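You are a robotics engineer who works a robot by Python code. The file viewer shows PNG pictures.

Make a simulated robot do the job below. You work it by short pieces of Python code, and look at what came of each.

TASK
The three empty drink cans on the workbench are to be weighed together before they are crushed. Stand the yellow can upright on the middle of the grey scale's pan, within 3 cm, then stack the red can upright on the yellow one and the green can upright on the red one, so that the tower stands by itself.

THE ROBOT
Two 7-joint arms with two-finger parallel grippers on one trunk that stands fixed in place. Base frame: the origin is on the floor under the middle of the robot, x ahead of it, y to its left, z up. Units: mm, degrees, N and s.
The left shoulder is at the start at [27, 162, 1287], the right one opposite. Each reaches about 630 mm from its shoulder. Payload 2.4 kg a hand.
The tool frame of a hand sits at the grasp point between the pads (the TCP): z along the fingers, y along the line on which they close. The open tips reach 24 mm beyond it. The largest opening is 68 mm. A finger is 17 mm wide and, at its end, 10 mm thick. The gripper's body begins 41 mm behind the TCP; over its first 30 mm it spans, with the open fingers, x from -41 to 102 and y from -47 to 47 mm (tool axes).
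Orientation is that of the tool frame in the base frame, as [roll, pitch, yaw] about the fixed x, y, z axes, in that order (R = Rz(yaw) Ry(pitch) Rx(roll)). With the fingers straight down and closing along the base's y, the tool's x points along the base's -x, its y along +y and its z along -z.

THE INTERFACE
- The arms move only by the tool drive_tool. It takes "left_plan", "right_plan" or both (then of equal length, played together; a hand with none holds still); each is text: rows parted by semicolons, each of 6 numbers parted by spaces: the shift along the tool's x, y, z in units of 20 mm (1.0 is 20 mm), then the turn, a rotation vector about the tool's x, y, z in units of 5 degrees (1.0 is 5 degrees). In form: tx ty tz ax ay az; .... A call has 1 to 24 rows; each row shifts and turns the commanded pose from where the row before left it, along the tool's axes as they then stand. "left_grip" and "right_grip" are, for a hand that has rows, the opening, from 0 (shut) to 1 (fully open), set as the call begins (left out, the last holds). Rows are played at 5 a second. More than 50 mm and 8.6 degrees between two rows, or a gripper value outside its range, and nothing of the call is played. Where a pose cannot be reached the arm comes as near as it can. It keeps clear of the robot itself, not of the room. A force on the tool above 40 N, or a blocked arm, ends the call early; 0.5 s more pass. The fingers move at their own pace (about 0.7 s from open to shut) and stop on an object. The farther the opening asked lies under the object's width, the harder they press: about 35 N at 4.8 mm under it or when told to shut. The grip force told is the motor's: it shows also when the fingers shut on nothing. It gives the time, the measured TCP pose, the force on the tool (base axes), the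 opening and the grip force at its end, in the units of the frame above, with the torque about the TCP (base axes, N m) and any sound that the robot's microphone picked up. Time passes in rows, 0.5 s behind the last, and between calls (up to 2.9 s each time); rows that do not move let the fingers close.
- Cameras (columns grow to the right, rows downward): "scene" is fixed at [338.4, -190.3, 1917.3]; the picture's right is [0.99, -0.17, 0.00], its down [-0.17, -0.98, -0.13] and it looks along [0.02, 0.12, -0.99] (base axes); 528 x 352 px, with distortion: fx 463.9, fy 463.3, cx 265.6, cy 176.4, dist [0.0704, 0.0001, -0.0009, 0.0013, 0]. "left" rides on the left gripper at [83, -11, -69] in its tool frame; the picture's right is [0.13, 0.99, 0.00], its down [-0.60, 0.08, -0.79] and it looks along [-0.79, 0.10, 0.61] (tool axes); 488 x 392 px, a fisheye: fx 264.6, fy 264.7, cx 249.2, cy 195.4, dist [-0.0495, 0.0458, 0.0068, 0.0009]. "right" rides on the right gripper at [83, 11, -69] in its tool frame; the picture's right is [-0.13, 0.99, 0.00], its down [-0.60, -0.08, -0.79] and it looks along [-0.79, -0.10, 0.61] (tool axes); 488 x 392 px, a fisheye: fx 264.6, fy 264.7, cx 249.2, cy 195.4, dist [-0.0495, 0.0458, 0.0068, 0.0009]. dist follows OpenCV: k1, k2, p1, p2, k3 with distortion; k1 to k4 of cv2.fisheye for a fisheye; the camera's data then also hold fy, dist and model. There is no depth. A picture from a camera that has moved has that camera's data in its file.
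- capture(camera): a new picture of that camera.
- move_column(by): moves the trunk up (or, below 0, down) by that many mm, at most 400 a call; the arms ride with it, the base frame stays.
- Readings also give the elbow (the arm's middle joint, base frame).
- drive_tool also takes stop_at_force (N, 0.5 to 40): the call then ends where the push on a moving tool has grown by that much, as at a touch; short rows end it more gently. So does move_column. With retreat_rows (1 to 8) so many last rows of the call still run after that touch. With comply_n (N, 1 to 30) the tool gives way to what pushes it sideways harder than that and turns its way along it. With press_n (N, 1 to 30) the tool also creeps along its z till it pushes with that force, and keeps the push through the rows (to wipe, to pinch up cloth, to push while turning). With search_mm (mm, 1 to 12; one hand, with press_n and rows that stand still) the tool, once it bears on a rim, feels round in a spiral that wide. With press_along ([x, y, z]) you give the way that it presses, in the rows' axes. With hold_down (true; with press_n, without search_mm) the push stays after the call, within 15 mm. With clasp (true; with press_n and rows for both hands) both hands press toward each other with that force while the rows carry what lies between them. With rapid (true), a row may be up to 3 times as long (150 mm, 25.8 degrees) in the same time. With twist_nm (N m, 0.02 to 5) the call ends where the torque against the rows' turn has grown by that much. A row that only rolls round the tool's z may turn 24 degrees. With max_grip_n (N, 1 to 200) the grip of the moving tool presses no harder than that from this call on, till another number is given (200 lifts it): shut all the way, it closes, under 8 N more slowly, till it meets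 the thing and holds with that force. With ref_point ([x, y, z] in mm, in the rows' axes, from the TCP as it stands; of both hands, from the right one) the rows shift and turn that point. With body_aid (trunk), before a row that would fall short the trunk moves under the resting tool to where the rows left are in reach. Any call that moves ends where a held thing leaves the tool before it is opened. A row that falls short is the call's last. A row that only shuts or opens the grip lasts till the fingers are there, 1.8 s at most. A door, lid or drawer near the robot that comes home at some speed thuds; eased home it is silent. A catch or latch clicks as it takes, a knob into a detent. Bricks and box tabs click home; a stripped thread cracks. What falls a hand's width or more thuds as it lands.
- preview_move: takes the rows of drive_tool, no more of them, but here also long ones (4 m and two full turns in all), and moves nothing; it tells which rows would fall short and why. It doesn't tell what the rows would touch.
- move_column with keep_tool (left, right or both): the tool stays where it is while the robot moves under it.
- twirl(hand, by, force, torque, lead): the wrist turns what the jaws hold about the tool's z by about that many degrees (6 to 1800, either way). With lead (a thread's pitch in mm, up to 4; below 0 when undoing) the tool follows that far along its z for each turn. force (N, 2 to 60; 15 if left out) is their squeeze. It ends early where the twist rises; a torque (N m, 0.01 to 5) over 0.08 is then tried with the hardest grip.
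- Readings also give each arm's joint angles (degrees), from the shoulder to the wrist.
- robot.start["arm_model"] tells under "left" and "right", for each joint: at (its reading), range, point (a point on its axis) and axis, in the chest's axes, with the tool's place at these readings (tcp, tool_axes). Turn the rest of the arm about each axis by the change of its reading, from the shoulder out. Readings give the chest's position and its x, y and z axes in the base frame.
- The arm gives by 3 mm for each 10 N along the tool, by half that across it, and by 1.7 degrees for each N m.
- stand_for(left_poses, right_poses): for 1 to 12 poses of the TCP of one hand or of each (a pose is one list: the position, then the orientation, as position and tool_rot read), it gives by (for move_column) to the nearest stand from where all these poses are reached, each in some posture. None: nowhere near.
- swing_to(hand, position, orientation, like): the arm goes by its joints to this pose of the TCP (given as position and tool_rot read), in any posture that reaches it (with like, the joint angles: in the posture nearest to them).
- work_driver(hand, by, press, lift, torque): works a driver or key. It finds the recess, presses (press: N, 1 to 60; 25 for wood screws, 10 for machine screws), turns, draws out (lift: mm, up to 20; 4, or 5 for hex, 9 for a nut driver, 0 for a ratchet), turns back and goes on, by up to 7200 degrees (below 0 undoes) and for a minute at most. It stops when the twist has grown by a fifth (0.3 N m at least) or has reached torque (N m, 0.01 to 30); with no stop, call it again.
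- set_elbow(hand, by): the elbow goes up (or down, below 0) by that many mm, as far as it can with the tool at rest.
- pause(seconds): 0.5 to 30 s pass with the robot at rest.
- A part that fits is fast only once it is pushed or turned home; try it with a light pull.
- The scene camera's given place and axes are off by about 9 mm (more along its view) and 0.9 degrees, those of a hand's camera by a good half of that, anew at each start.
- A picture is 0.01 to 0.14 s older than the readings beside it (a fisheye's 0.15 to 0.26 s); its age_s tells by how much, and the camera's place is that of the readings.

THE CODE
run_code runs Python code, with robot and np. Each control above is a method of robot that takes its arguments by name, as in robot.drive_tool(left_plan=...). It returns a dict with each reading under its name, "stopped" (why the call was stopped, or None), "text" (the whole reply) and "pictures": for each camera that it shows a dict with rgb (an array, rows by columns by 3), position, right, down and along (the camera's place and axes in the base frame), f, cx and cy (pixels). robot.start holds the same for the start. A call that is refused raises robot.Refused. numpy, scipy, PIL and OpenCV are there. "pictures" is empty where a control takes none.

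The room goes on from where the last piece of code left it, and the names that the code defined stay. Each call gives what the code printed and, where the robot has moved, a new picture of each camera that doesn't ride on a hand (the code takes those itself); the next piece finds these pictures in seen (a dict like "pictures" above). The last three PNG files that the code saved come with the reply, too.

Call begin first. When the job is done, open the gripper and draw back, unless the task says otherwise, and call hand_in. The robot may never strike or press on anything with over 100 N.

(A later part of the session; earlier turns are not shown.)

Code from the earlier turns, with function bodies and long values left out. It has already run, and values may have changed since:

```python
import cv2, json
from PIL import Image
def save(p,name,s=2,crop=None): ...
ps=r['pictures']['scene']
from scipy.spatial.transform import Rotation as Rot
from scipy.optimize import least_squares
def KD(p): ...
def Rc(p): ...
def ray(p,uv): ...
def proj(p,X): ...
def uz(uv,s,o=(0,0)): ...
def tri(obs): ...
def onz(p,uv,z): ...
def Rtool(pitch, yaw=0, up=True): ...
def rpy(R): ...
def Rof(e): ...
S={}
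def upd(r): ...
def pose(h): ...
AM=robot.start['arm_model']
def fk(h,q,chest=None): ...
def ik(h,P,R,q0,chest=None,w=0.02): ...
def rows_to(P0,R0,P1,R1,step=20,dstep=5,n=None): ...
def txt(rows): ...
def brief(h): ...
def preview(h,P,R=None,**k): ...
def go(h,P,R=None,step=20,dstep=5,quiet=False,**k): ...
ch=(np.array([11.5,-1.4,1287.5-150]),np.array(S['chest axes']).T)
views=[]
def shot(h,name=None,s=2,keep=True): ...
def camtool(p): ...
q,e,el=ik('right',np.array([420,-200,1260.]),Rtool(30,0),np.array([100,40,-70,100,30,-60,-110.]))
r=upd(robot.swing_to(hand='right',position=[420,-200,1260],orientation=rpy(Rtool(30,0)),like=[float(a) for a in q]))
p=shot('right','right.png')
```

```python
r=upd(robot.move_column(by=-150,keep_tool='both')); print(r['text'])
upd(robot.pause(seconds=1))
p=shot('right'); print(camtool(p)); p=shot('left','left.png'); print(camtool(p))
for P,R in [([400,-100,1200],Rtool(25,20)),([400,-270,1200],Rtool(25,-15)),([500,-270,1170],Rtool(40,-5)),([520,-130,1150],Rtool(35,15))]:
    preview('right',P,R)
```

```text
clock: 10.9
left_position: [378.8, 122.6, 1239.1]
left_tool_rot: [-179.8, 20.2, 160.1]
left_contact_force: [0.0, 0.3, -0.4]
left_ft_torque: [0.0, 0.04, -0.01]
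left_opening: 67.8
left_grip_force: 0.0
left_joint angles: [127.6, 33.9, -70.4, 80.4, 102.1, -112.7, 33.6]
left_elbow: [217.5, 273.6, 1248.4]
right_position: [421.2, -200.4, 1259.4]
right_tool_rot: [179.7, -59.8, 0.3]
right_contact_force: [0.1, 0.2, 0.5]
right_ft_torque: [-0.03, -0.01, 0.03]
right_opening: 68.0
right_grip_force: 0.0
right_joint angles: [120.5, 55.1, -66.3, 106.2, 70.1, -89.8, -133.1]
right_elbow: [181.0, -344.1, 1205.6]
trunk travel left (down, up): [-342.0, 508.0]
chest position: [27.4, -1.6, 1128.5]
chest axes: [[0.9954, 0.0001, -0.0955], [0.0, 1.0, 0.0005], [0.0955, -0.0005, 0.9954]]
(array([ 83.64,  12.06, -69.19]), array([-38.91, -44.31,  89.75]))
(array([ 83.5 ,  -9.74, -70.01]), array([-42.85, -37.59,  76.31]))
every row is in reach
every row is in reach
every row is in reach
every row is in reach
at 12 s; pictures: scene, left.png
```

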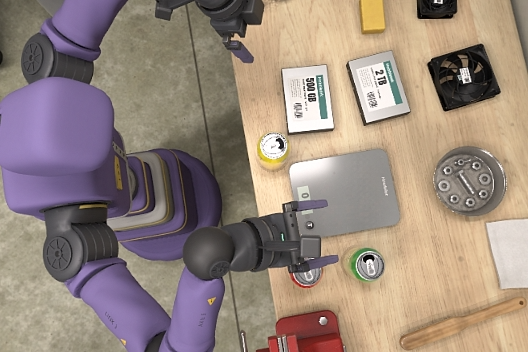

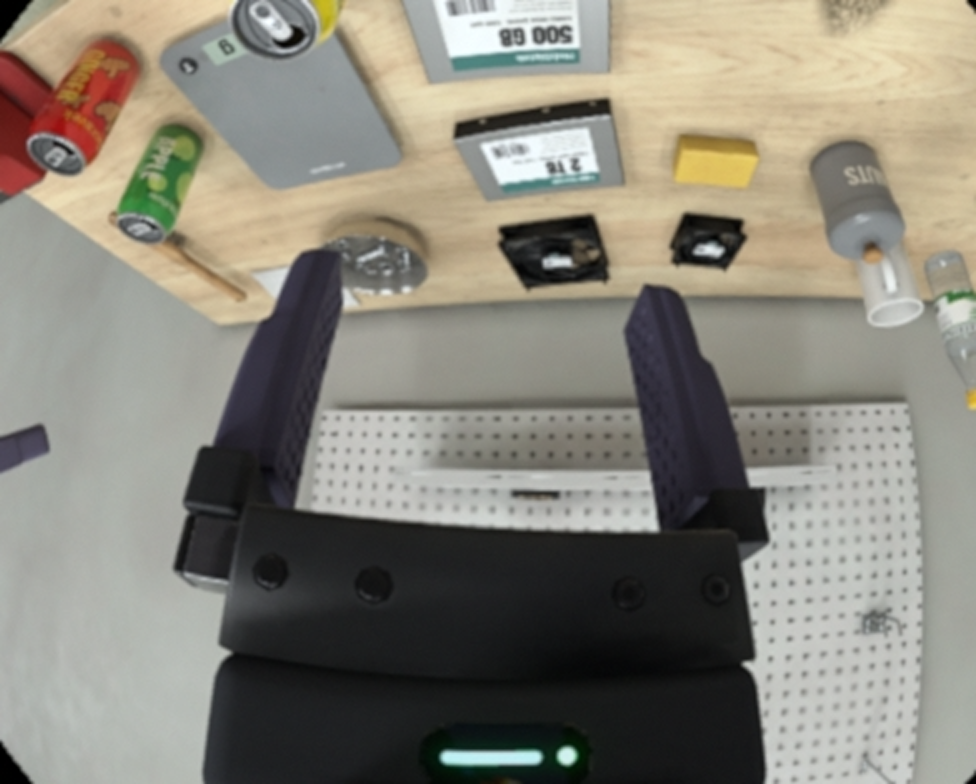

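```python
def tile(ps_,name,s=1,cols=3):
    ims=[cv2.resize(p['rgb'],None,fx=s,fy=s,interpolation=cv2.INTER_CUBIC) for p in ps_]
    while len(ims)%cols: ims.append(np.zeros_like(ims[0]))
    Image.fromarray(np.vstack([np.hstack(ims[i:i+cols]) for i in range(0,len(ims),cols)])).save(name)
def Rz_tool(R,a): return R@Rot.from_euler('z',a,degrees=True).as_matrix()
new=[]
for P,R in [([380,-70,1170],Rtool(30,25)),([400,-150,1160],Rz_tool(Rtool(20,10),15)),([390,-280,1170],Rtool(25,-20)),([500,-280,1160],Rz_tool(Rtool(45,-5),-12)),([520,-135,1150],Rtool(35,15)),([440,-120,1150],Rtool(40,45))]:
    go('right',P,R); upd(robot.pause(seconds=1)); p=shot('right'); new.append(p); print(camtool(p), p['position']-p['P']-p['R']@np.array([83,11,-69]))
tile(new,'cal.png')
```

```text
right P [379.3, -70.5, 1171.1] rot [179.8, -60.3, 24.9] F [-0.3, -0.4, -1.3] open 68.0 gf 0.0 q [107.3, 51.2, -66.6, 130.9, 66.6, -76.3, -121.4] elb [204.2, -332.3, 1171.9] stopped None
(array([ 84.16,  11.43, -69.17]), array([-38.81, -44.41,  89.76])) [ 0.56 -0.21  1.1 ]
right P [400.8, -149.0, 1159.7] rot [-144.4, -64.8, -28.1] F [-0.2, -0.4, 0.1] open 68.0 gf 0.1 q [97.7, 65.5, -65.3, 136.3, 48.8, -73.2, -101.2] elb [162.3, -371.2, 1145.9] stopped None
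(array([ 84.38,  12.01, -69.41]), array([-38.79, -44.34,  89.78])) [ 0.22 -1.32  1.15]
right P [390.0, -279.1, 1170.2] rot [180.0, -64.9, -19.8] F [-0.3, 0.4, -0.4] open 68.0 gf 0.1 q [101.7, 76.1, -64.6, 130.9, 50.1, -90.4, -114.5] elb [120.9, -388.2, 1147.4] stopped None
(array([ 81.68,  12.36, -68.68]), array([-38.79, -44.42,  89.74])) [-0.71 -1.19 -1.33]
right P [500.8, -281.2, 1161.3] rot [168.5, -43.7, 11.6] F [0.5, -0.4, 1.3] open 68.0 gf 0.0 q [106.2, 54.0, -69.1, 81.8, 68.6, -81.5, -162.1] elb [199.3, -342.8, 1169.7] stopped None
(array([ 82.4 ,  11.84, -69.8 ]), array([-38.8, -44.2,  89.9])) [-0.93 -0.87  0.27]
right P [518.8, -136.6, 1149.8] rot [179.8, -54.9, 15.0] F [-0.4, 0.7, 0.0] open 68.0 gf 0.1 q [101.0, 43.0, -69.6, 90.9, 64.4, -67.8, -145.7] elb [231.8, -307.0, 1156.5] stopped None
(array([ 83.27,  12.3 , -69.13]), array([-38.97, -44.33,  89.82])) [ 0.37 -1.24  0.3 ]
right P [448.4, -122.6, 1149.5] rot [179.8, -50.5, 41.7] F [0.6, 0.1, 0.0] open 68.0 gf 0.0 q [96.7, 51.9, -59.5, 100.7, 89.4, -70.7, -171.5] elb [206.8, -337.8, 1139.9] stopped None
(array([ 83.41,  11.21, -69.53]), array([-38.98, -44.31,  89.75])) [ 0.02 -0.26  0.65]
at 31 s; pictures: scene, cal.png
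```

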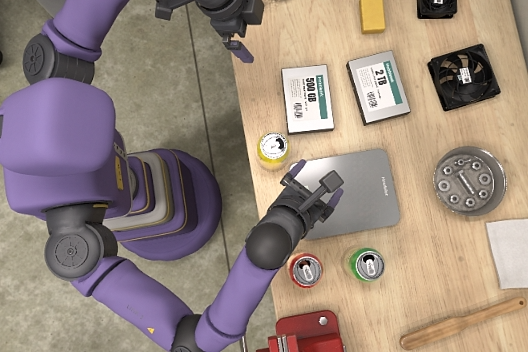

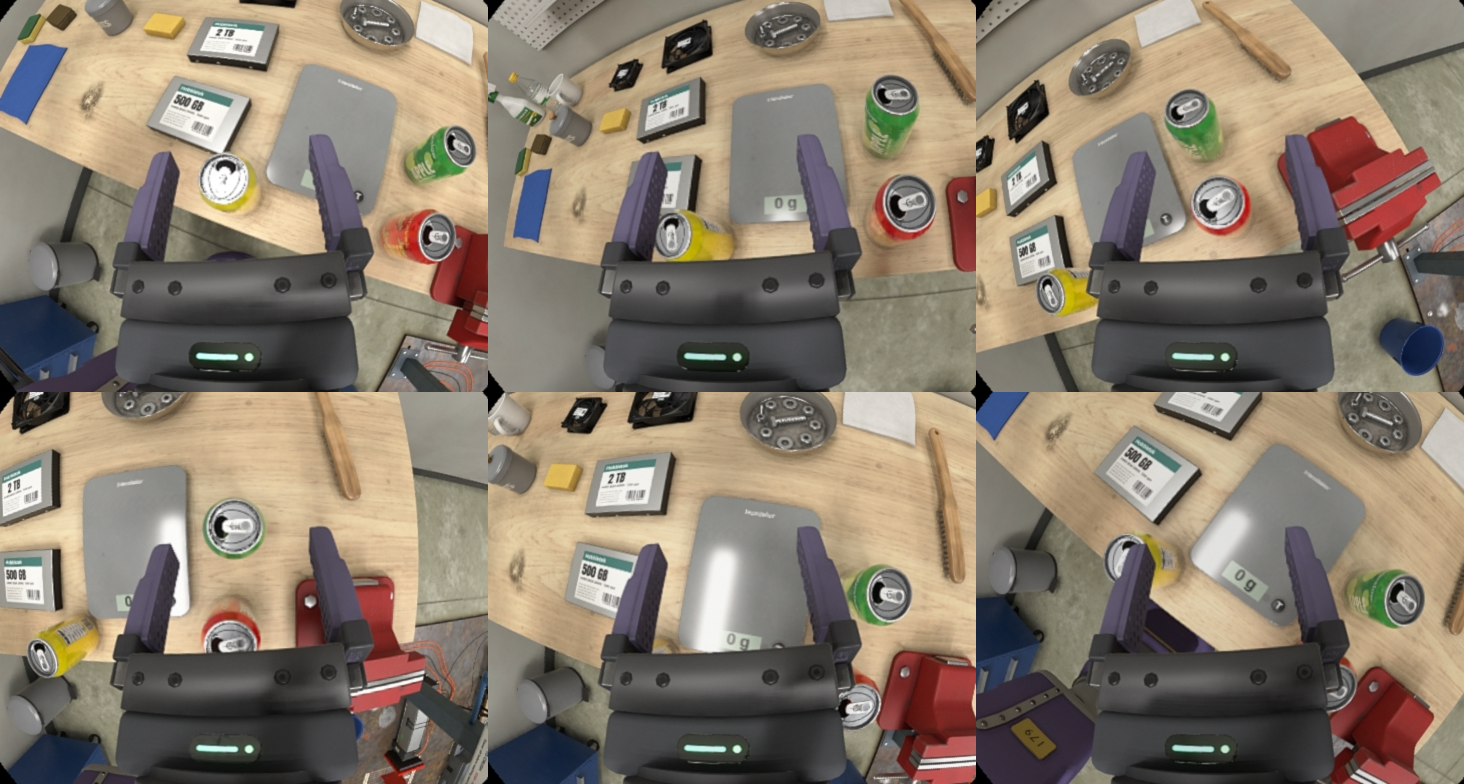

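```python
def gmask(h):
    m=np.ones((392,488),np.uint8)*255
    if h=='right':
        polys=[[(150,148),(172,148),(183,172),(168,258),(324,250),(305,135),(332,130),(375,228),(372,392),(108,392),(106,245)]]
    else:
        polys=[[(148,121),(174,122),(173,155),(152,252),(326,262),(309,162),(318,138),(345,141),(388,248),(388,392),(95,392),(83,280),(94,220)]]
    cv2.fillPoly(m,[np.array(polys[0],np.int32)],0)
    m=cv2.erode(m,np.ones((5,5),np.uint8))
    yy,xx=np.mgrid[:392,:488]; m[np.hypot(xx-249,yy-195)>275]=0
    return m
X0,X1,Y0,Y1=330,880,-520,420; RES=1.0
gx,gy=np.meshgrid(np.arange(X0,X1,RES),np.arange(Y0,Y1,RES))
def rect(p,z):
    uv=proj(p,np.c_[gx.ravel(),gy.ravel(),np.full(gx.size,z)]).astype(np.float32).reshape(gx.shape+(2,))
    g=cv2.cvtColor(p['rgb'],cv2.COLOR_RGB2GRAY)
    m=gmask(p['h']) if p['h']!='scene' else np.full(g.shape,255,np.uint8)
    return cv2.remap(g,uv[...,0],uv[...,1],cv2.INTER_CUBIC),cv2.remap(m,uv[...,0],uv[...,1],cv2.INTER_NEAREST)
ps['h']='scene'
print([(i,v['h']) for i,v in enumerate(views)])
V=[views[i] for i in (0,1,2,3)]+views[6:]+[ps]
ZP=905
def tracks_of(V,ZP):
    RI=[rect(p,ZP) for p in V]
    W=14;Sr=16
    tr=[]; taken=np.full(gx.shape,255,np.uint8)
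    okm=[cv2.erode(m,np.ones((2*W+3,2*W+3),np.uint8),borderValue=0) for _,m in RI]
    order=[i for i,p in enumerate(V) if p['h']=='right'][::-1]
    for a in order:
        g=cv2.GaussianBlur(RI[a][0],(0,0),1.2)
        pts=cv2.goodFeaturesToTrack(g,250,0.002,12,mask=okm[a]&taken,blockSize=11)
        if pts is None: continue
        for x,y in pts.reshape(-1,2).astype(int):
            if min(x,y)<W+Sr+1 or x>=gx.shape[1]-W-Sr-1 or y>=gx.shape[0]-W-Sr-1: continue
            T=g[y-W:y+W+1,x-W:x+W+1]
            ob=[(a,proj(V[a],[X0+x*RES,Y0+y*RES,ZP]))]
            for b in range(len(V)):
                if b==a or not okm[b][y,x]: continue
                I=cv2.GaussianBlur(RI[b][0][y-W-Sr:y+W+Sr+1,x-W-Sr:x+W+Sr+1],(0,0),1.0)
                c=cv2.matchTemplate(I,T,cv2.TM_CCOEFF_NORMED)
                _,mx,_,(u,v)=cv2.minMaxLoc(c)
                if mx<0.85 or min(u,v)<1 or max(u,v)>2*Sr-1: continue
                dxx=c[v,u-1]-2*mx+c[v,u+1];dyy=c[v-1,u]-2*mx+c[v+1,u];dxy=(c[v+1,u+1]+c[v-1,u-1]-c[v+1,u-1]-c[v-1,u+1])/4
                H=np.array([[dxx,dxy],[dxy,dyy]])
                if np.linalg.eigvalsh(H).max()>-0.006: continue
                d=-np.linalg.solve(H,[(c[v,u+1]-c[v,u-1])/2,(c[v+1,u]-c[v-1,u])/2])
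                xx,yy=x+u-Sr+d[0],y+v-Sr+d[1]
                if not okm[b][int(yy),int(xx)]: continue
                ob.append((b,proj(V[b],[X0+xx*RES,Y0+yy*RES,ZP])))
            if len(ob)>=4:
                tr.append((np.array([X0+x*RES,Y0+y*RES,ZP]),ob)); cv2.circle(taken,(int(x),int(y)),10,0,-1)
    return tr,RI
tr,RI=tracks_of(V,ZP)
print(len(tr),np.bincount([b for _,o in tr for b,_ in o]))
from scipy.sparse import lil_matrix
def corr(p,d,e=None):
    q=dict(p); R=Rc(p)
    pos=p['position']+R@d[:3]; R=R@Rot.from_rotvec(np.radians(d[3:])).as_matrix()
    if e is not None:
        pos=pos+e[:3]; R=Rot.from_rotvec(np.radians(e[3:])).as_matrix()@R
    q['position']=pos; q['right'],q['down'],q['along']=R.T
    return q
CI={'right':0,'left':1,'scene':2}
def ba(V,tr,sp=0.5,sr=0.08,x0=None):
    nv=len(V); ob=[[] for _ in V]
    for j,(X,o) in enumerate(tr):
        for b,uv in o: ob[b].append((j,uv))
    J=[np.array([j for j,_ in o],int) for o in ob]; U=[np.array([u for _,u in o]) for o in ob]
    n0=18+6*nv
    def f(x,raw=False):
        X=x[n0:].reshape(-1,3); res=[]
        for i,p in enumerate(V):
            if len(J[i])==0: res.append(np.zeros(0)); continue
            c=CI[p['h']]
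            res.append((proj(corr(p,x[6*c:6*c+6],x[18+6*i:24+6*i]),X[J[i]])-U[i]).ravel())
        if raw: return res
        r=np.concatenate(res)/0.3
        r=np.sign(r)*np.sqrt(2*np.log1p(r*r/2))
        return np.r_[r,x[:18]/np.array([4,4,4,.5,.5,.5]*2+[7,7,10,.8,.8,.8]),x[18:n0]/np.tile([sp]*3+[sr]*3,nv)]
    if x0 is None: x0=np.r_[np.zeros(n0),np.array([X for X,_ in tr]).ravel()]
    m=sum(2*len(j) for j in J); A=lil_matrix((m+n0,len(x0)),dtype=int); k=0
    for i,p in enumerate(V):
        c=CI[p['h']]
        for j in J[i]:
            A[k:k+2,6*c:6*c+6]=1;A[k:k+2,18+6*i:24+6*i]=1;A[k:k+2,n0+3*j:n0+3*j+3]=1;k+=2
    for i in range(n0): A[m+i,i]=1
    from scipy.optimize._numdiff import approx_derivative, group_columns
    A=A.tocsr(); grp=group_columns(A); x=x0.copy(); lam=1e-3; r=f(x)
    for it in range(40):
        Jm=approx_derivative(f,x,method='2-point',abs_step=1e-4,sparsity=(A,grp)); H=(Jm.T@Jm).toarray(); g=Jm.T@r
        while True:
            dx=-np.linalg.solve(H+lam*np.diag(np.diag(H))+1e-6*np.eye(len(x)),g); r2=f(x+dx)
            if r2@r2<r@r or lam>1e4: break
            lam*=5
        x=x+dx; imp=r@r-r2@r2; r=r2; lam/=10
        if imp<0.02: break
    C=np.linalg.inv(H+1e-6*np.eye(len(x)))
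    return x,f(x,True),np.sqrt(np.diag(C)),n0,r@r
import time; t=time.time()
x,res,sd,n0,cost=ba(V,tr); print(time.time()-t,cost)
print(x[:18].reshape(3,6)); print(sd[:18].reshape(3,6)); print(x[18:n0].reshape(-1,6)); print([round(float(np.median(abs(r))),2) if len(r) else None for r in res])
Xs=x[n0:].reshape(-1,3); print(np.percentile(Xs[:,2],[5,10,25,50,75,90]))
print(np.histogram(Xs[:,2],bins=np.arange(870,950,3)))
```

```text
[(0, 'left'), (1, 'right'), (2, 'left'), (3, 'right'), (4, 'right'), (5, 'left'), (6, 'right'), (7, 'right'), (8, 'right'), (9, 'right'), (10, 'right'), (11, 'right')]
301 [ 84  30  39 252 226 203 223 144 259 183 132]
7.523602724075317 1790.593401907665
[[ 4.21 -0.22 -8.14  0.33  0.15  0.56]
 [ 0.46  0.51  3.24 -0.36  0.38 -0.41]
 [ 4.41  5.47  0.01  0.45  0.79  0.12]]
[[0.51 0.61 0.99 0.06 0.06 0.1 ]
 [0.93 1.11 0.99 0.11 0.1  0.11]
 [2.2  2.17 1.99 0.14 0.15 0.13]]
[[ 0.49  0.36  0.19  0.07 -0.06 -0.02]
 [-0.12 -0.05  0.16 -0.03 -0.03  0.09]
 [-0.44 -0.21 -0.35 -0.06  0.07  0.01]
 [ 0.23  0.03  0.13  0.04 -0.05 -0.05]
 [-0.5  -0.16 -0.05 -0.06  0.   -0.04]
 [ 0.51 -0.25 -0.59 -0.02 -0.01  0.05]
 [ 0.15  0.04  0.42 -0.02  0.05 -0.02]
 [-0.44 -0.04  0.25  0.03  0.05  0.02]
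 [-0.04  0.09  0.28  0.09 -0.03  0.  ]
 [ 0.16  0.23 -0.44  0.05 -0.   -0.07]
 [ 0.02 -0.03 -0.    0.   -0.   -0.  ]]
[0.06, 0.08, 0.1, 0.06, 0.05, 0.07, 0.07, 0.05, 0.05, 0.05, 0.1]
[900.19 900.56 901.04 919.59 926.41 926.92]
(array([ 0,  0,  0,  0,  0,  0,  0,  0,  1, 11, 99, 18,  6,  0,  0,  4, 23,
       35, 80, 18,  0,  2,  1,  0,  0,  0]), array([870, 873, 876, 879, 882, 885, 888, 891, 894, 897, 900, 903, 906,
       909, 912, 915, 918, 921, 924, 927, 930, 933, 936, 939, 942, 945,
       948]))
at 31 s; pictures: none, as the robot has not moved
```

```python
CAL={h:x[6*c:6*c+6].copy() for h,c in CI.items()}
def cc(p): return corr(p,CAL[p['h']])
Vc=[corr(p,CAL[p['h']],x[18+6*i:24+6*i]) for i,p in enumerate(V)]
NOM={'right':np.array([83,11,-69.]),'left':np.array([83,-11,-69.])}
RCT={h:Rot.from_rotvec([camtool(p)[1] for p in views if p['h']==h],degrees=True).mean().as_matrix() for h in NOM}
print(RCT)
def tcp_of(p):
    R=Rc(p)@RCT[p['h']].T; return p['position']-R@NOM[p['h']],R
def toolcam(p):
    q=dict(p); q['position']=NOM[p['h']].copy(); q['right'],q['down'],q['along']=RCT[p['h']].T; return cc(q)
def draw(p,curves,name,s=3,crop=None,ret=False):
    im=p['rgb']; o=np.zeros(2)
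    if crop: im=im[crop[1]:crop[3],crop[0]:crop[2]]; o=np.array(crop[:2])
    im=cv2.resize(im,None,fx=s,fy=s,interpolation=cv2.INTER_CUBIC).copy()
    for C,col in curves:
        uv=(proj(p,C)-o+.5)*s-.5
        cv2.polylines(im,[np.round(uv*16).astype(np.int32)],False,col,1,cv2.LINE_AA,4)
    if ret: return im
    Image.fromarray(im).save(name)
def circ(c,r,n=72,ax=None):
    a=np.linspace(0,2*np.pi,n+1); C=np.c_[r*np.cos(a),r*np.sin(a),0*a]
    if ax is not None:
        ax=np.array(ax)/np.linalg.norm(ax); e1=np.cross([0,1,0],ax); e1/=np.linalg.norm(e1); C=C@np.array([e1,np.cross(ax,e1),ax])
    return C+np.array(c)
def seg(*pts,n=10): return np.vstack([np.linspace(a,b,n) for a,b in zip(pts[:-1],pts[1:])])
def fing(w=68): return [(seg([8.5,s*w/2,-30],[8.5,s*w/2,24],[-8.5,s*w/2,24],[-8.5,s*w/2,-30]),(0,255,0)) for s in(1,-1)]
tc=toolcam(views[9]); print(tc['position'])
draw(tc,fing(),'fing.png',5,(100,110,390,280))
m=(Xs[:,0]>415)&(Xs[:,0]<640)&(Xs[:,1]<-45)&(Xs[:,1]>-215); print(Xs[m])
```

```text
{'right': array([[-0.13, -0.6 , -0.79],
       [ 0.99, -0.08, -0.1 ],
       [ 0.  , -0.79,  0.61]]), 'left': array([[ 0.13, -0.6 , -0.79],
       [ 0.99,  0.08,  0.1 ],
       [ 0.  , -0.79,  0.61]])}
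[ 88.99  16.03 -73.78]
[[ 627.96 -111.51  919.06]
 [ 627.48 -147.85  919.28]
 [ 450.41 -166.4   918.16]
 [ 627.98 -138.23  919.53]
 [ 626.63 -111.06  919.76]]
at 31 s; pictures: fing.png
```

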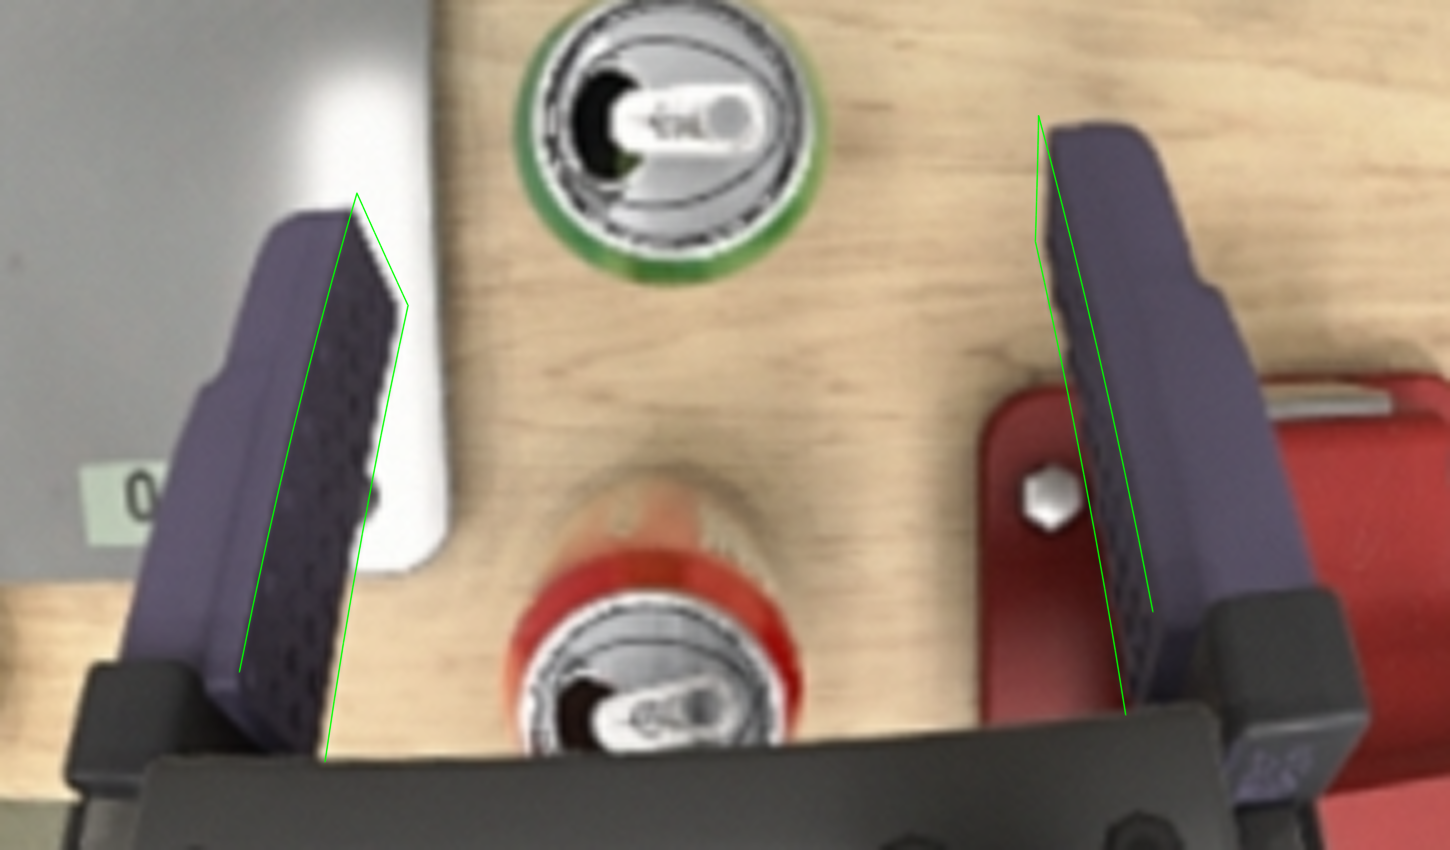

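```python
from scipy.ndimage import map_coordinates, gaussian_filter1d
def samp(img,uv): return map_coordinates(img,[uv[...,1],uv[...,0]],order=3,mode='nearest')
def rim_pts(p,c,r,w=3.0,n=72,mask=True,ax=None):
    # outer edge of the bright rim: strongest outward fall of the blue channel
    img=p['rgb'][...,2].astype(float); m=gmask(p['h']) if (p['h']!='scene' and mask) else np.full(img.shape,255,np.uint8)
    rs=np.arange(-w,w+.01,0.1); out=[]
    E=circ([0,0,0],1,n,ax)[:-1]
    for e in E:
        uv=proj(p,np.array(c)+(r+rs)[:,None]*e)
        if (uv<2).any() or (uv[:,0]>img.shape[1]-3).any() or (uv[:,1]>img.shape[0]-3).any(): continue
        if (m[uv[:,1].astype(int),uv[:,0].astype(int)]==0).any(): continue
        out.append(uv)
    if not out: return np.zeros((0,2))
    out=np.array(out); v=samp(img,out); g=-gaussian_filter1d(v,2,axis=1,order=1,mode='nearest')
    k=g.argmax(1); ok=(k>2)&(k<len(rs)-3)&(g.max(1)>1.5)
    return out[np.arange(len(k)),k][ok]
def fit_rim(PS,c,r=27.3,fixz=False,fixr=False,ws=(5,3,2),mask=True):
    x=np.r_[c,r].astype(float)
    for w in ws:
        D=[(p,rim_pts(p,x[:3],x[3],w,mask=mask)) for p in PS]; D=[(p,ray(p,u)) for p,u in D if len(u)>8]
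        def f(y):
            res=[]
            for p,d in D:
                X=p['position']+d*((y[2]-p['position'][2])/d[:,2])[:,None]
                res.append((np.hypot(*(X[:,:2]-y[:2]).T)-y[3]))
            return np.r_[np.concatenate(res),(y[2]-c[2])*(1000 if fixz else 0),(y[3]-r)*(1000 if fixr else 0)]
        s=least_squares(f,x,loss='cauchy',f_scale=0.3); x=s.x
    return x,np.median(abs(s.fun)),len(s.fun)
C={}
for n,a,b,c in [('Y',(823,436),(462,150),(766,235)),('R',(918,817),(124,173),(487,271)),('G',(1110,797),(158,290),(494,361))]:
    X,e=tri([(Vc[-1],uz(a,3)),(Vc[0],uz(b,2)),(Vc[1],uz(c,2))])
    xx,m,k=fit_rim([p for p in Vc if p['h']=='right'],X); C[n]=xx; print(n,X,e,xx,m,k)
def canm(c,rr=27.3,rb=33,H=115,ax=None):
    c=np.array(c[:3]); a=np.array([0,0,1.]) if ax is None else np.array(ax)
    return [(circ(c,rr,ax=ax),(0,0,255)),(circ(c-a*15,rb,ax=ax),(255,0,255)),(circ(c-a*(H-8),rb,ax=ax),(255,0,255))]
def cropat(p,X,hw=45):
    u,v=np.round(proj(p,X)).astype(int); H,W=p['rgb'].shape[:2]
    u=int(np.clip(u,hw,W-hw));v=int(np.clip(v,hw,H-hw)); return (u-hw,v-hw,u+hw,v+hw)
ims=[]
for n,idx in [('Y',(4,6,7)),('R',(4,5,6)),('G',(4,5,7))]:
    ims.append(np.hstack([draw(Vc[i],canm(C[n],C[n][3]),None,5,cropat(Vc[i],C[n][:3]-[0,0,40]),True) for i in idx]))
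Image.fromarray(np.vstack(ims)).save('cans.png')
```

```text
Y [ 401.51  -19.08 1016.58] [array([-0.1, -0.5]), array([-0.6,  0.4]), array([-0.2, -0.3])] [ 399.95  -22.18 1017.91   24.44] 0.657215409201525 310
R [ 419.01 -271.47 1019.25] [array([ 0.5, -0.7]), array([-0.7, -0.3]), array([-0.1, -0.3])] [ 419.61 -270.57 1021.89   27.43] 0.19961196614616128 289
G [ 541.24 -281.24 1016.26] [array([ 0.5, -0. ]), array([-0.6, -0.6]), array([0.5, 0. ])] [ 536.57 -279.74 1020.09   24.3 ] 0.5914744117987567 449
at 31 s; pictures: cans.png
```

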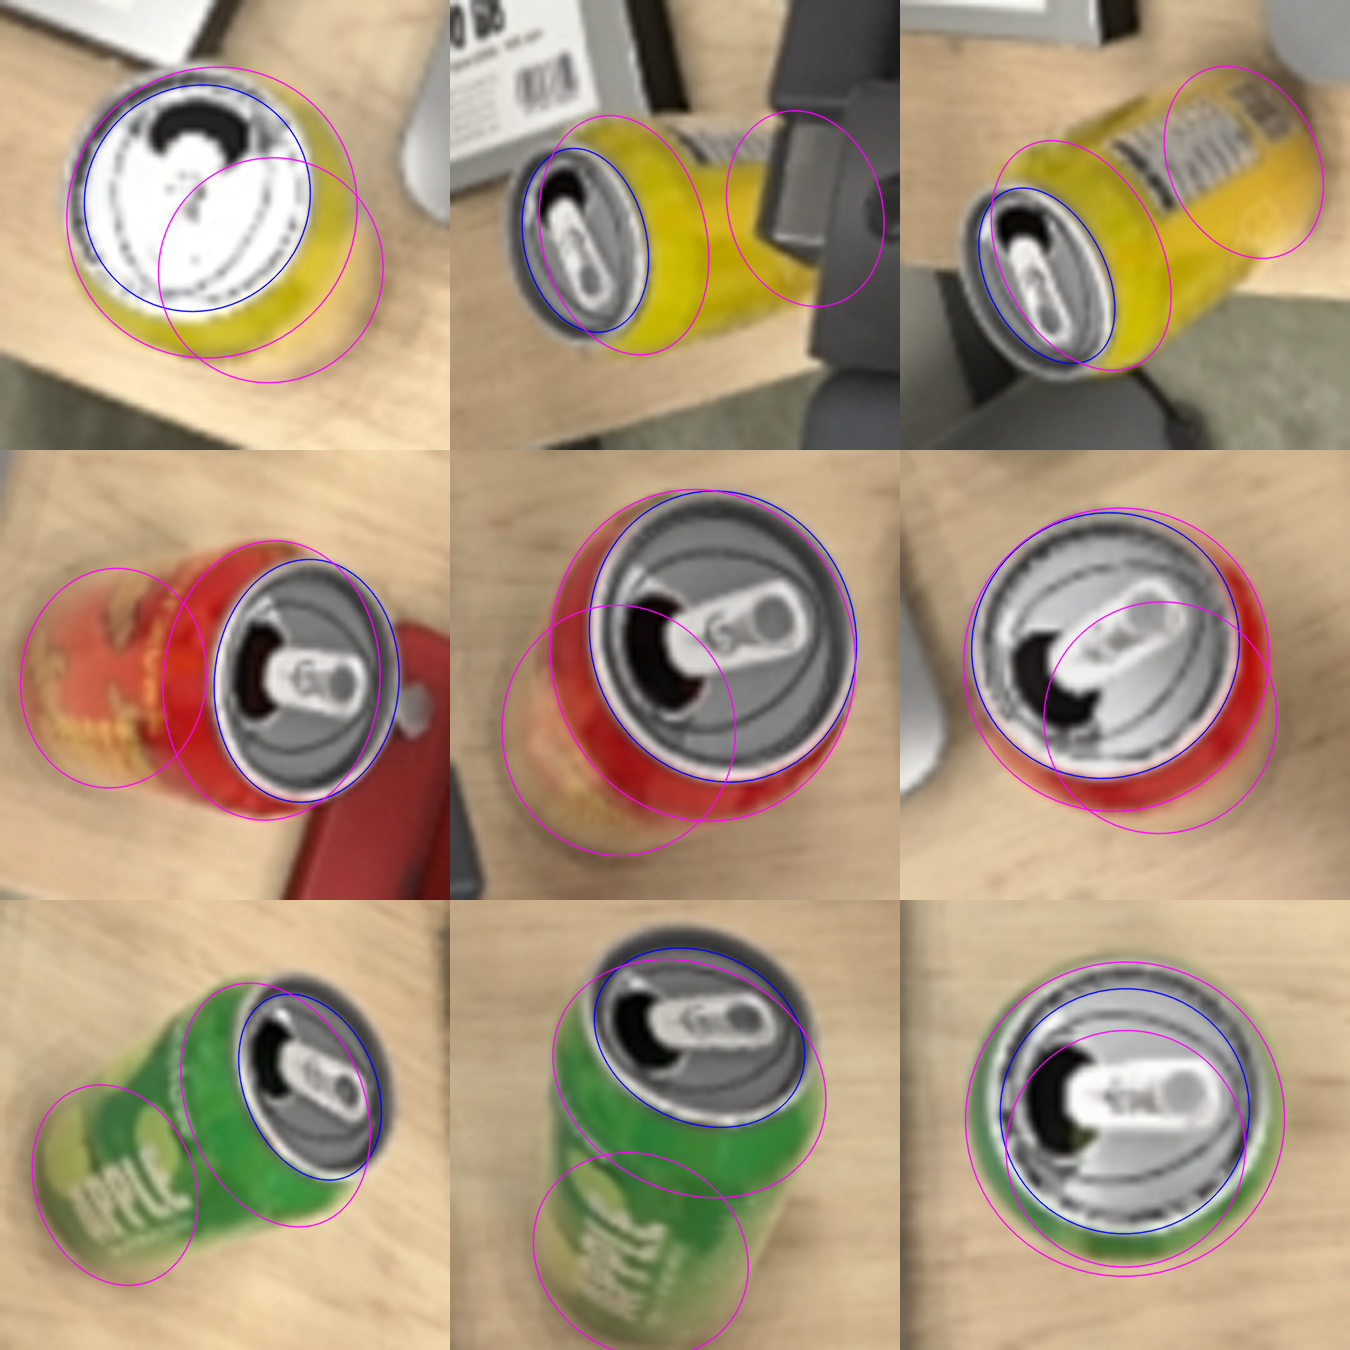

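```python
VR=[p for p in Vc if p['h']=='right']
for n,X in [('Y',[401,-20,1022]),('R',[419.6,-270.6,1022]),('G',[538,-280.5,1022])]:
    xx,m,k=fit_rim(VR,np.array(X,float),27.4,True,True,ws=(2.5,2,2)); xx,m,k=fit_rim(VR,xx[:3],27.4,ws=(2,1.5)); C[n]=xx; print(n,xx,m,k)
ims=[]
for n,idx in [('Y',(4,6,7)),('R',(4,5,6)),('G',(4,5,7))]:
    ims.append(np.hstack([draw(Vc[i],canm(C[n],C[n][3],33,121),None,5,cropat(Vc[i],C[n][:3]-[0,0,40]),True) for i in idx]))
Image.fromarray(np.vstack(ims)).save('cans.png')
# bench map at the pan's height
def ortho(p,z,x0,x1,y0,y1,s=3):
    yy,xx=np.meshgrid(np.arange(y1,y0,-1/s),np.arange(x1,x0,-1/s))
    uv=proj(p,np.c_[xx.ravel(),yy.ravel(),np.full(xx.size,z)]).astype(np.float32).reshape(xx.shape+(2,))
    return cv2.remap(p['rgb'],uv[...,0],uv[...,1],cv2.INTER_CUBIC)
Image.fromarray(np.hstack([ortho(Vc[i],919,400,670,-250,-20) for i in (3,-1)])).save('ortho.png')
```

```text
Y [ 399.85  -21.17 1022.19   27.4 ] 0.30580159595520584 227
R [ 419.6  -270.57 1021.88   27.42] 0.20215707865423838 298
G [ 539.34 -280.47 1021.5    27.46] 0.19047033834710803 288
at 31 s; pictures: cans.png, ortho.png
```

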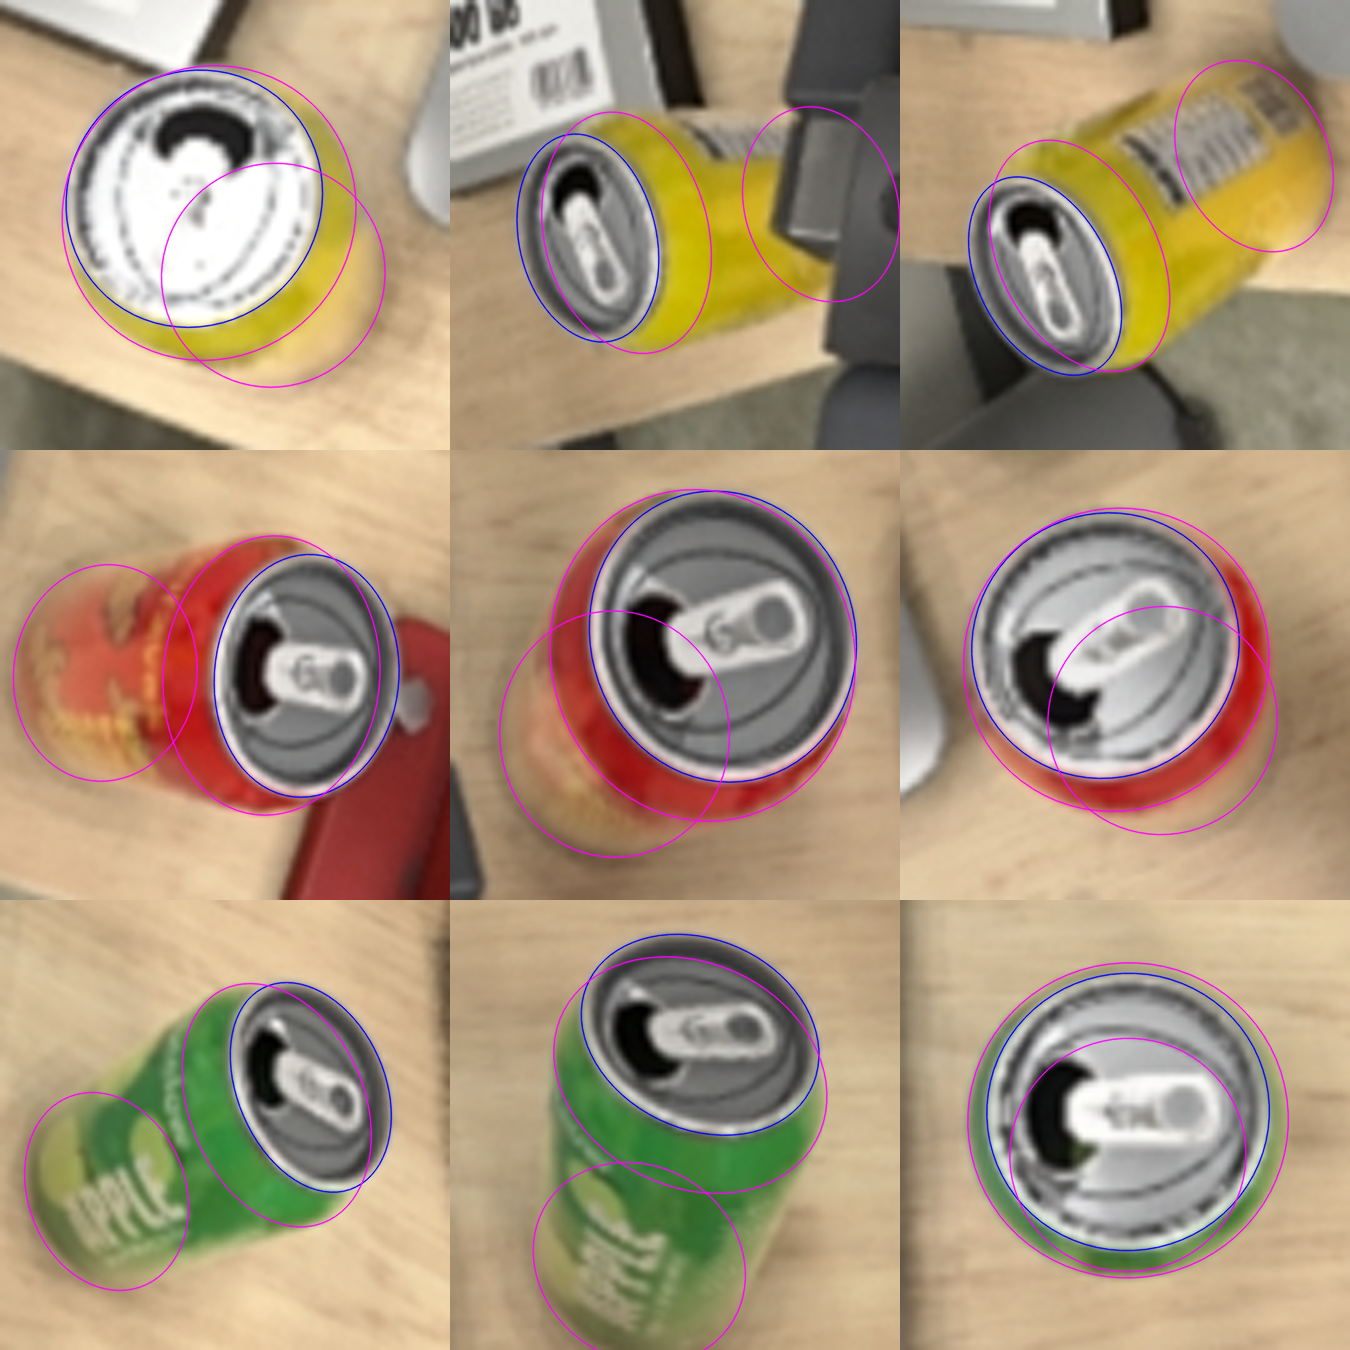

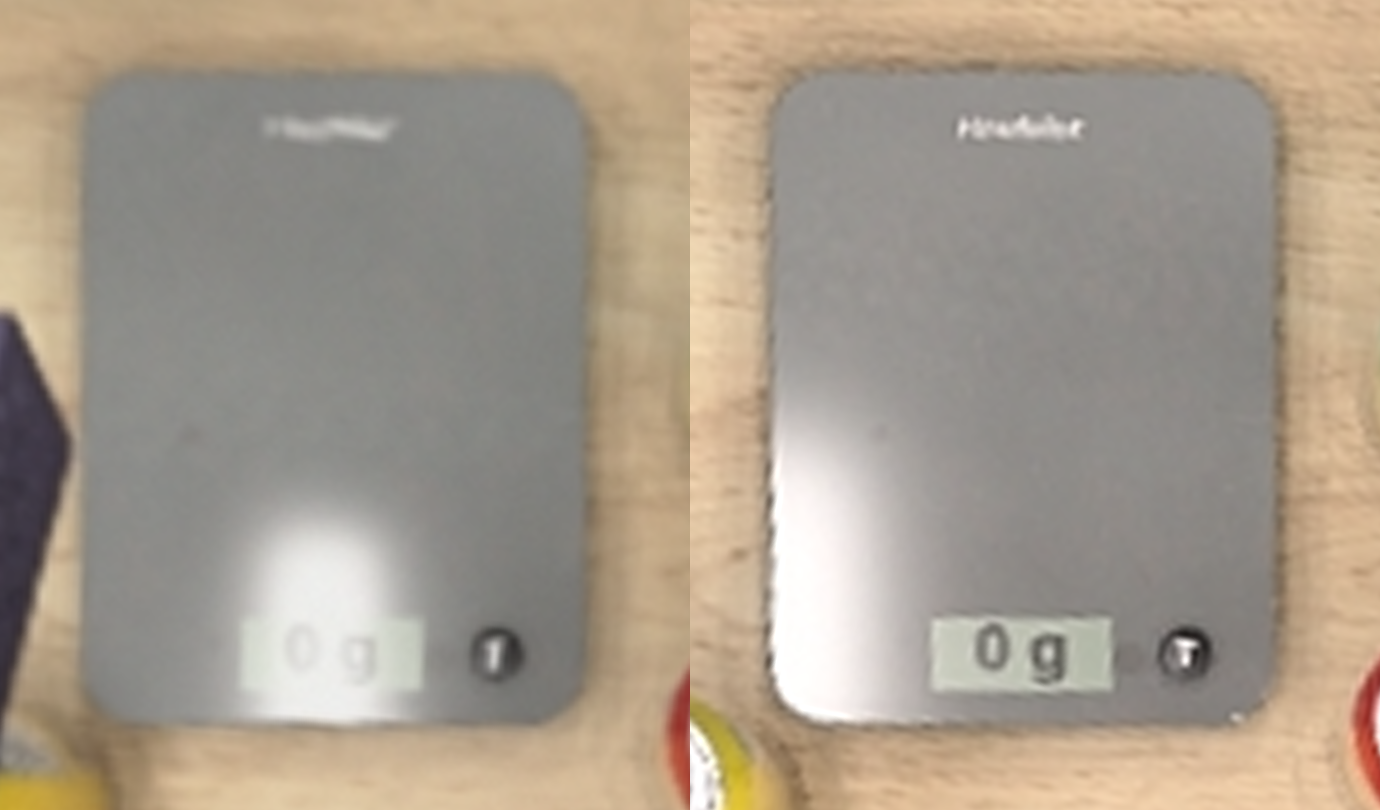

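```python
def grasp_pose(top,pitch,yaw,back=0,d=31,off=6):
    R=Rtool(pitch,yaw); return np.array(top[:3])-[0,0,d]-(off+back)*R[:,2],R
q=np.array(S['right_joint angles'])
for nm,top,yaw,b in [('Y',C['Y'],20,50),('Y',C['Y'],20,0),('s1',[543,-131,1040],10,0),('s2',[543,-131,1161],10,0),('s3',[543,-131,1282],10,0),('s3',[543,-131,1282],10,60),('R',C['R'],-5,50),('R',C['R'],-5,0),('G',C['G'],-10,0)]:
    P,R=grasp_pose(top,30,yaw,b); print(nm,P,ik('right',P,R,np.array([95,50,-66,110,55,-70,-125.])))
P,R=grasp_pose(C['Y'],30,20,50)
preview('right',P+[0,0,90],R)
go('right',P+[0,0,90],R)
preview('right',P,R)
upd(robot.pause(seconds=0.5))
p=shot('right'); xx,m,k=fit_rim([cc(p)],C['Y'][:3],27.4,fixz=True,ws=(2.5,2,1.5)); print(xx,m,k)
draw(cc(p),canm(xx,xx[3],32.5,121),'right.png',2)
```

```text
Y [ 354.28  -37.76 1019.19] (array([  80.16,   42.34,  -80.61,  141.  ,   24.97,  -83.46, -103.52]), np.float64(11.779960449553887), array([ 232.45, -302.43, 1077.  ]))
Y [394.97 -22.95 994.19] (array([  73.71,   39.18,  -79.87,  131.34,   18.36,  -76.71, -107.46]), np.float64(0.013013622076043544), array([ 233.07, -291.59, 1053.62]))
s1 [ 537.88 -131.9  1012.  ] (array([  80.06,   42.97,  -74.69,   93.52,   35.24,  -51.07, -127.07]), np.float64(0.006343837609832979), array([ 231.16, -304.97, 1079.71]))
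s2 [ 537.88 -131.9  1133.  ] (array([  96.54,   40.26,  -69.79,   89.29,   52.88,  -63.45, -138.55]), np.float64(0.006592937810165835), array([ 242.1 , -296.16, 1136.9 ]))
s3 [ 537.88 -131.9  1254.  ] (array([ 113.19,   29.17,  -64.31,   67.35,   63.51,  -74.03, -153.44]), np.float64(0.02047797726269237), array([ 250.2 , -256.23, 1201.99]))
s3 [ 486.71 -140.93 1284.  ] (array([ 117.35,   35.46,  -61.74,   79.51,   66.94,  -83.17, -148.6 ]), np.float64(0.01425025743122207), array([ 232.34, -280.2 , 1213.21]))
R [ 371.28 -266.34 1018.88] (array([  80.61,   91.93,  -82.1 ,  139.91,   28.37,  -56.04, -105.77]), np.float64(0.01769704070911593), array([  62.13, -400.33, 1122.8 ]))
R [ 414.42 -270.11  993.88] (array([  74.11,   82.51,  -79.71,  127.34,   24.16,  -52.28, -105.66]), np.float64(0.0171865644159196), array([  98.49, -394.2 , 1107.66]))
G [ 534.22 -279.57  993.5 ] (array([  76.12,   56.69,  -73.41,   89.31,   31.04,  -49.37, -120.  ]), np.float64(0.00843903465741537), array([ 190.21, -346.53, 1080.67]))
every row is in reach
right P [354.5, -36.5, 1107.7] rot [-179.8, -60.2, 20.0] F [0.0, -0.5, -0.1] open 68.0 gf 0.0 q [95.6, 40.7, -68.5, 142.4, 47.8, -91.0, -104.3] elb [239.1, -301.3, 1134.4] stopped None
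right hand would fall short: row 11 (row 11: joint 4 at its end (1 is at the shoulder); short by 5.0 mm and 0.0 degrees; the last pose is in reach with the trunk moved by 50.0 mm; with body_aid the robot looks for a place from which the rows are in reach)
[ 399.34  -21.3  1022.19   27.02] 0.1875778763588265 63
at 34 s; pictures: scene, right.png
```

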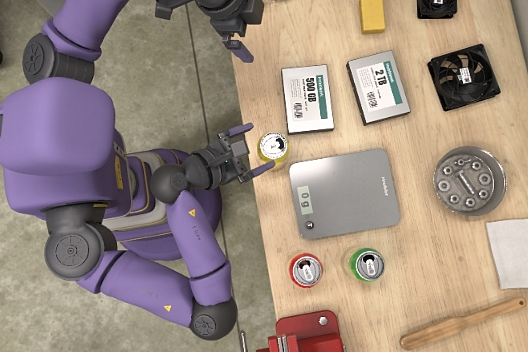

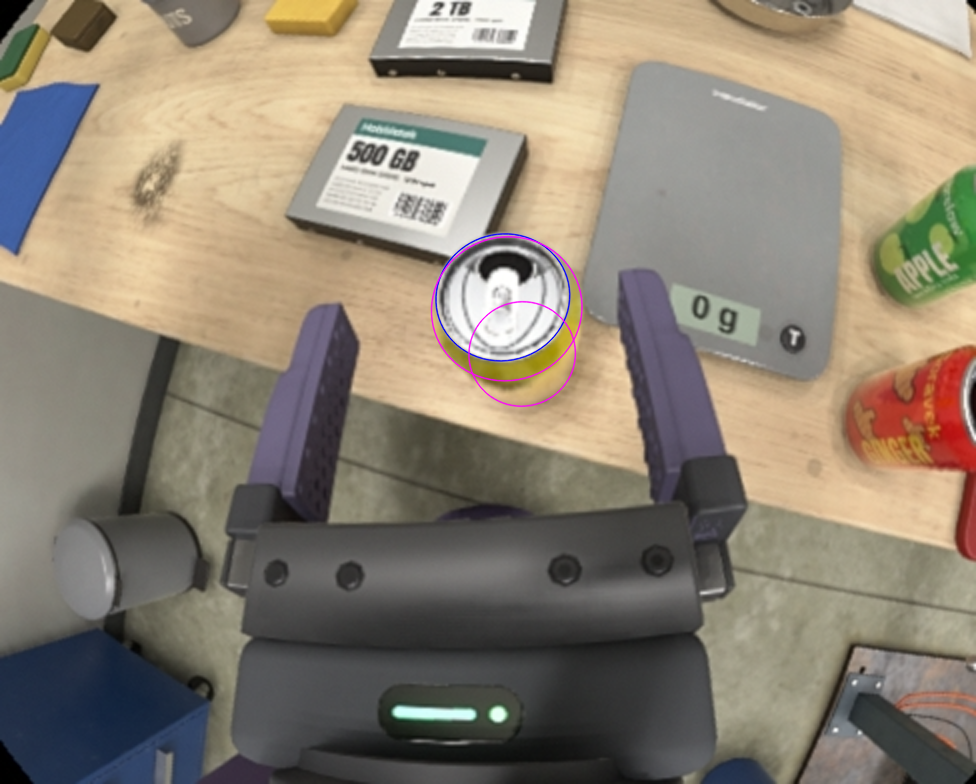

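```python
go('right',grasp_pose(C['Y'],30,10,40)[0]+[0,0,90],Rtool(30,10))
r=upd(robot.move_column(by=60,keep_tool='both')); brief('right'); print(S['chest position'])
P,R=grasp_pose([399.5,-21.3,1022],30,10,42)
preview('right',P,R)
```

```text
right P [360.3, -27.1, 1104.6] rot [-179.8, -60.0, 10.0] F [-0.8, 0.2, 0.4] open 68.0 gf 0.1 q [97.4, 31.6, -72.2, 138.9, 43.9, -102.9, -95.2] elb [259.7, -265.5, 1138.4] stopped None
right P [359.6, -28.9, 1102.9] rot [-179.8, -59.9, 9.8] F [-0.7, 0.4, -0.8] open 68.0 gf 0.0 q [86.1, 33.2, -82.1, 139.8, 27.9, -98.9, -93.2] elb [248.4, -272.7, 1161.9] stopped None
[21.5, 1.7, 1186.4]
every row is in reach
at 36 s; pictures: scene
```

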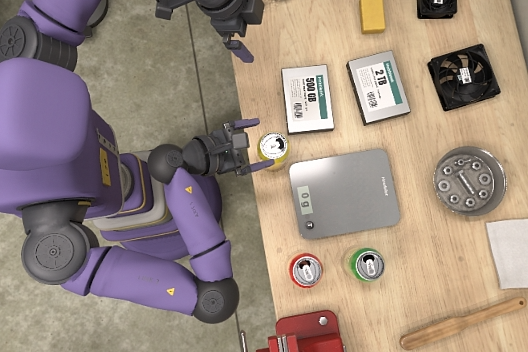

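```python
def still(h='right',n=4,**k):
    return upd(robot.drive_tool(**{h+'_plan':txt([np.zeros(6)]*n)},**k))
def look(top,name='right.png',rr=27.2,fixz=True,s=3,crop=(90,20,400,290),show=True):
    p=shot('right'); q=cc(p)
    xx,m,k=fit_rim([q],np.array(top[:3],float),rr,fixz=fixz,fixr=not fixz,ws=(2.2,1.8,1.2))
    Pt,Rt=tcp_of(p)
    rel=Rt.T@(xx[:3]-[0,0,31]-Pt)
    print('rim',xx,'res %.2f n %d'%(m,k),'| tcp(cam)',Pt,rpy(Rt).__repr__() if False else np.array(rpy(Rt)),'| grasp point in tool',rel)
    if show: draw(q,canm(xx,xx[3],32.5,121)[:2]+[(c@Rt.T+Pt,col) for c,col in fing(S['right_opening'])],name,s,crop)
    return xx,rel,p
go('right',P,R,step=10,stop_at_force=4)
upd(robot.pause(seconds=1)); brief('right'); print(P)
xx,rel,p=look([399.5,-21.3,1022])
```

```text
right P [357.6, -28.1, 1016.0] rot [-179.9, -59.9, 9.8] F [0.0, -0.2, 0.6] open 68.0 gf 0.2 q [73.8, 33.9, -95.8, 135.3, 6.2, -92.0, -88.9] elb [235.6, -276.9, 1109.8] stopped None
right P [357.5, -28.0, 1016.2] rot [-179.8, -59.9, 9.8] F [0.0, -0.3, 0.2] open 68.0 gf 0.1 q [73.8, 33.9, -95.7, 135.3, 6.3, -92.0, -88.9] elb [236.5, -274.8, 1110.2] stopped None
[ 358.56  -28.52 1015.  ]
rim [ 399.8   -21.41 1022.     26.79] res 0.18 n 51 | tcp(cam) [ 359.42  -28.42 1016.87] [-179.84  -60.1     9.87] | grasp point in tool [-1.99  0.16 48.43]
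at 41 s; pictures: scene, right.png
```

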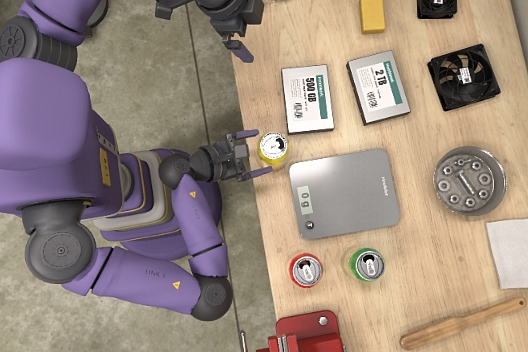

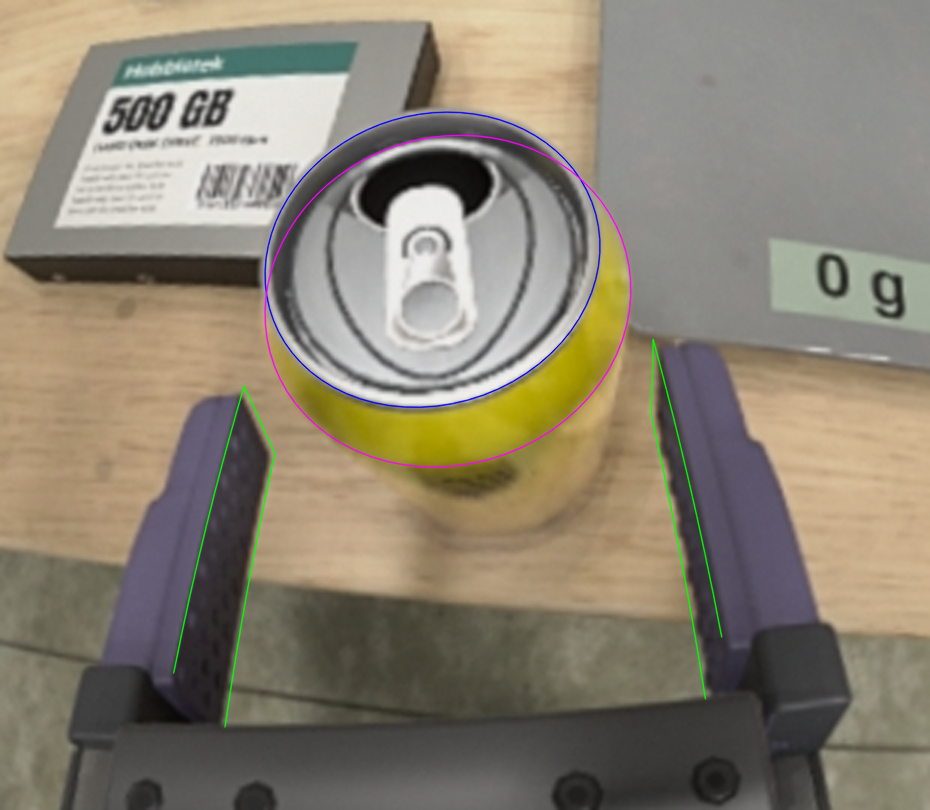

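```python
def rel_move(d,step=3,h='right',tail=2,rot=(0,0,0),**k):
    d=np.array(d,float); n=int(max(1,np.ceil(np.linalg.norm(d)/step)))
    rows=[np.r_[d/n/20,np.array(rot)/n/5]]*n+[np.zeros(6)]*tail
    assert len(rows)<=24
    r=upd(robot.drive_tool(**{h+'_plan':txt(rows)},**k)); brief(h)
    if r['stopped']: print(r['text'])
    return r
rel_move([-2,0.1,11],2,stop_at_force=3)
xx,rel,p=look(xx)
```

```text
right P [366.4, -25.0, 1009.6] rot [-179.8, -59.9, 9.8] F [0.1, -0.1, -1.0] open 68.0 gf 0.0 q [73.3, 33.6, -96.1, 132.5, 5.5, -89.5, -88.9] elb [236.5, -274.0, 1108.0] stopped None
rim [ 398.36  -21.17 1022.     26.66] res 0.18 n 60 | tcp(cam) [ 366.44  -26.3  1008.66] [-179.69  -60.02    9.77] | grasp point in tool [ 0.86  0.57 36.82]
at 43 s; pictures: scene, right.png
```

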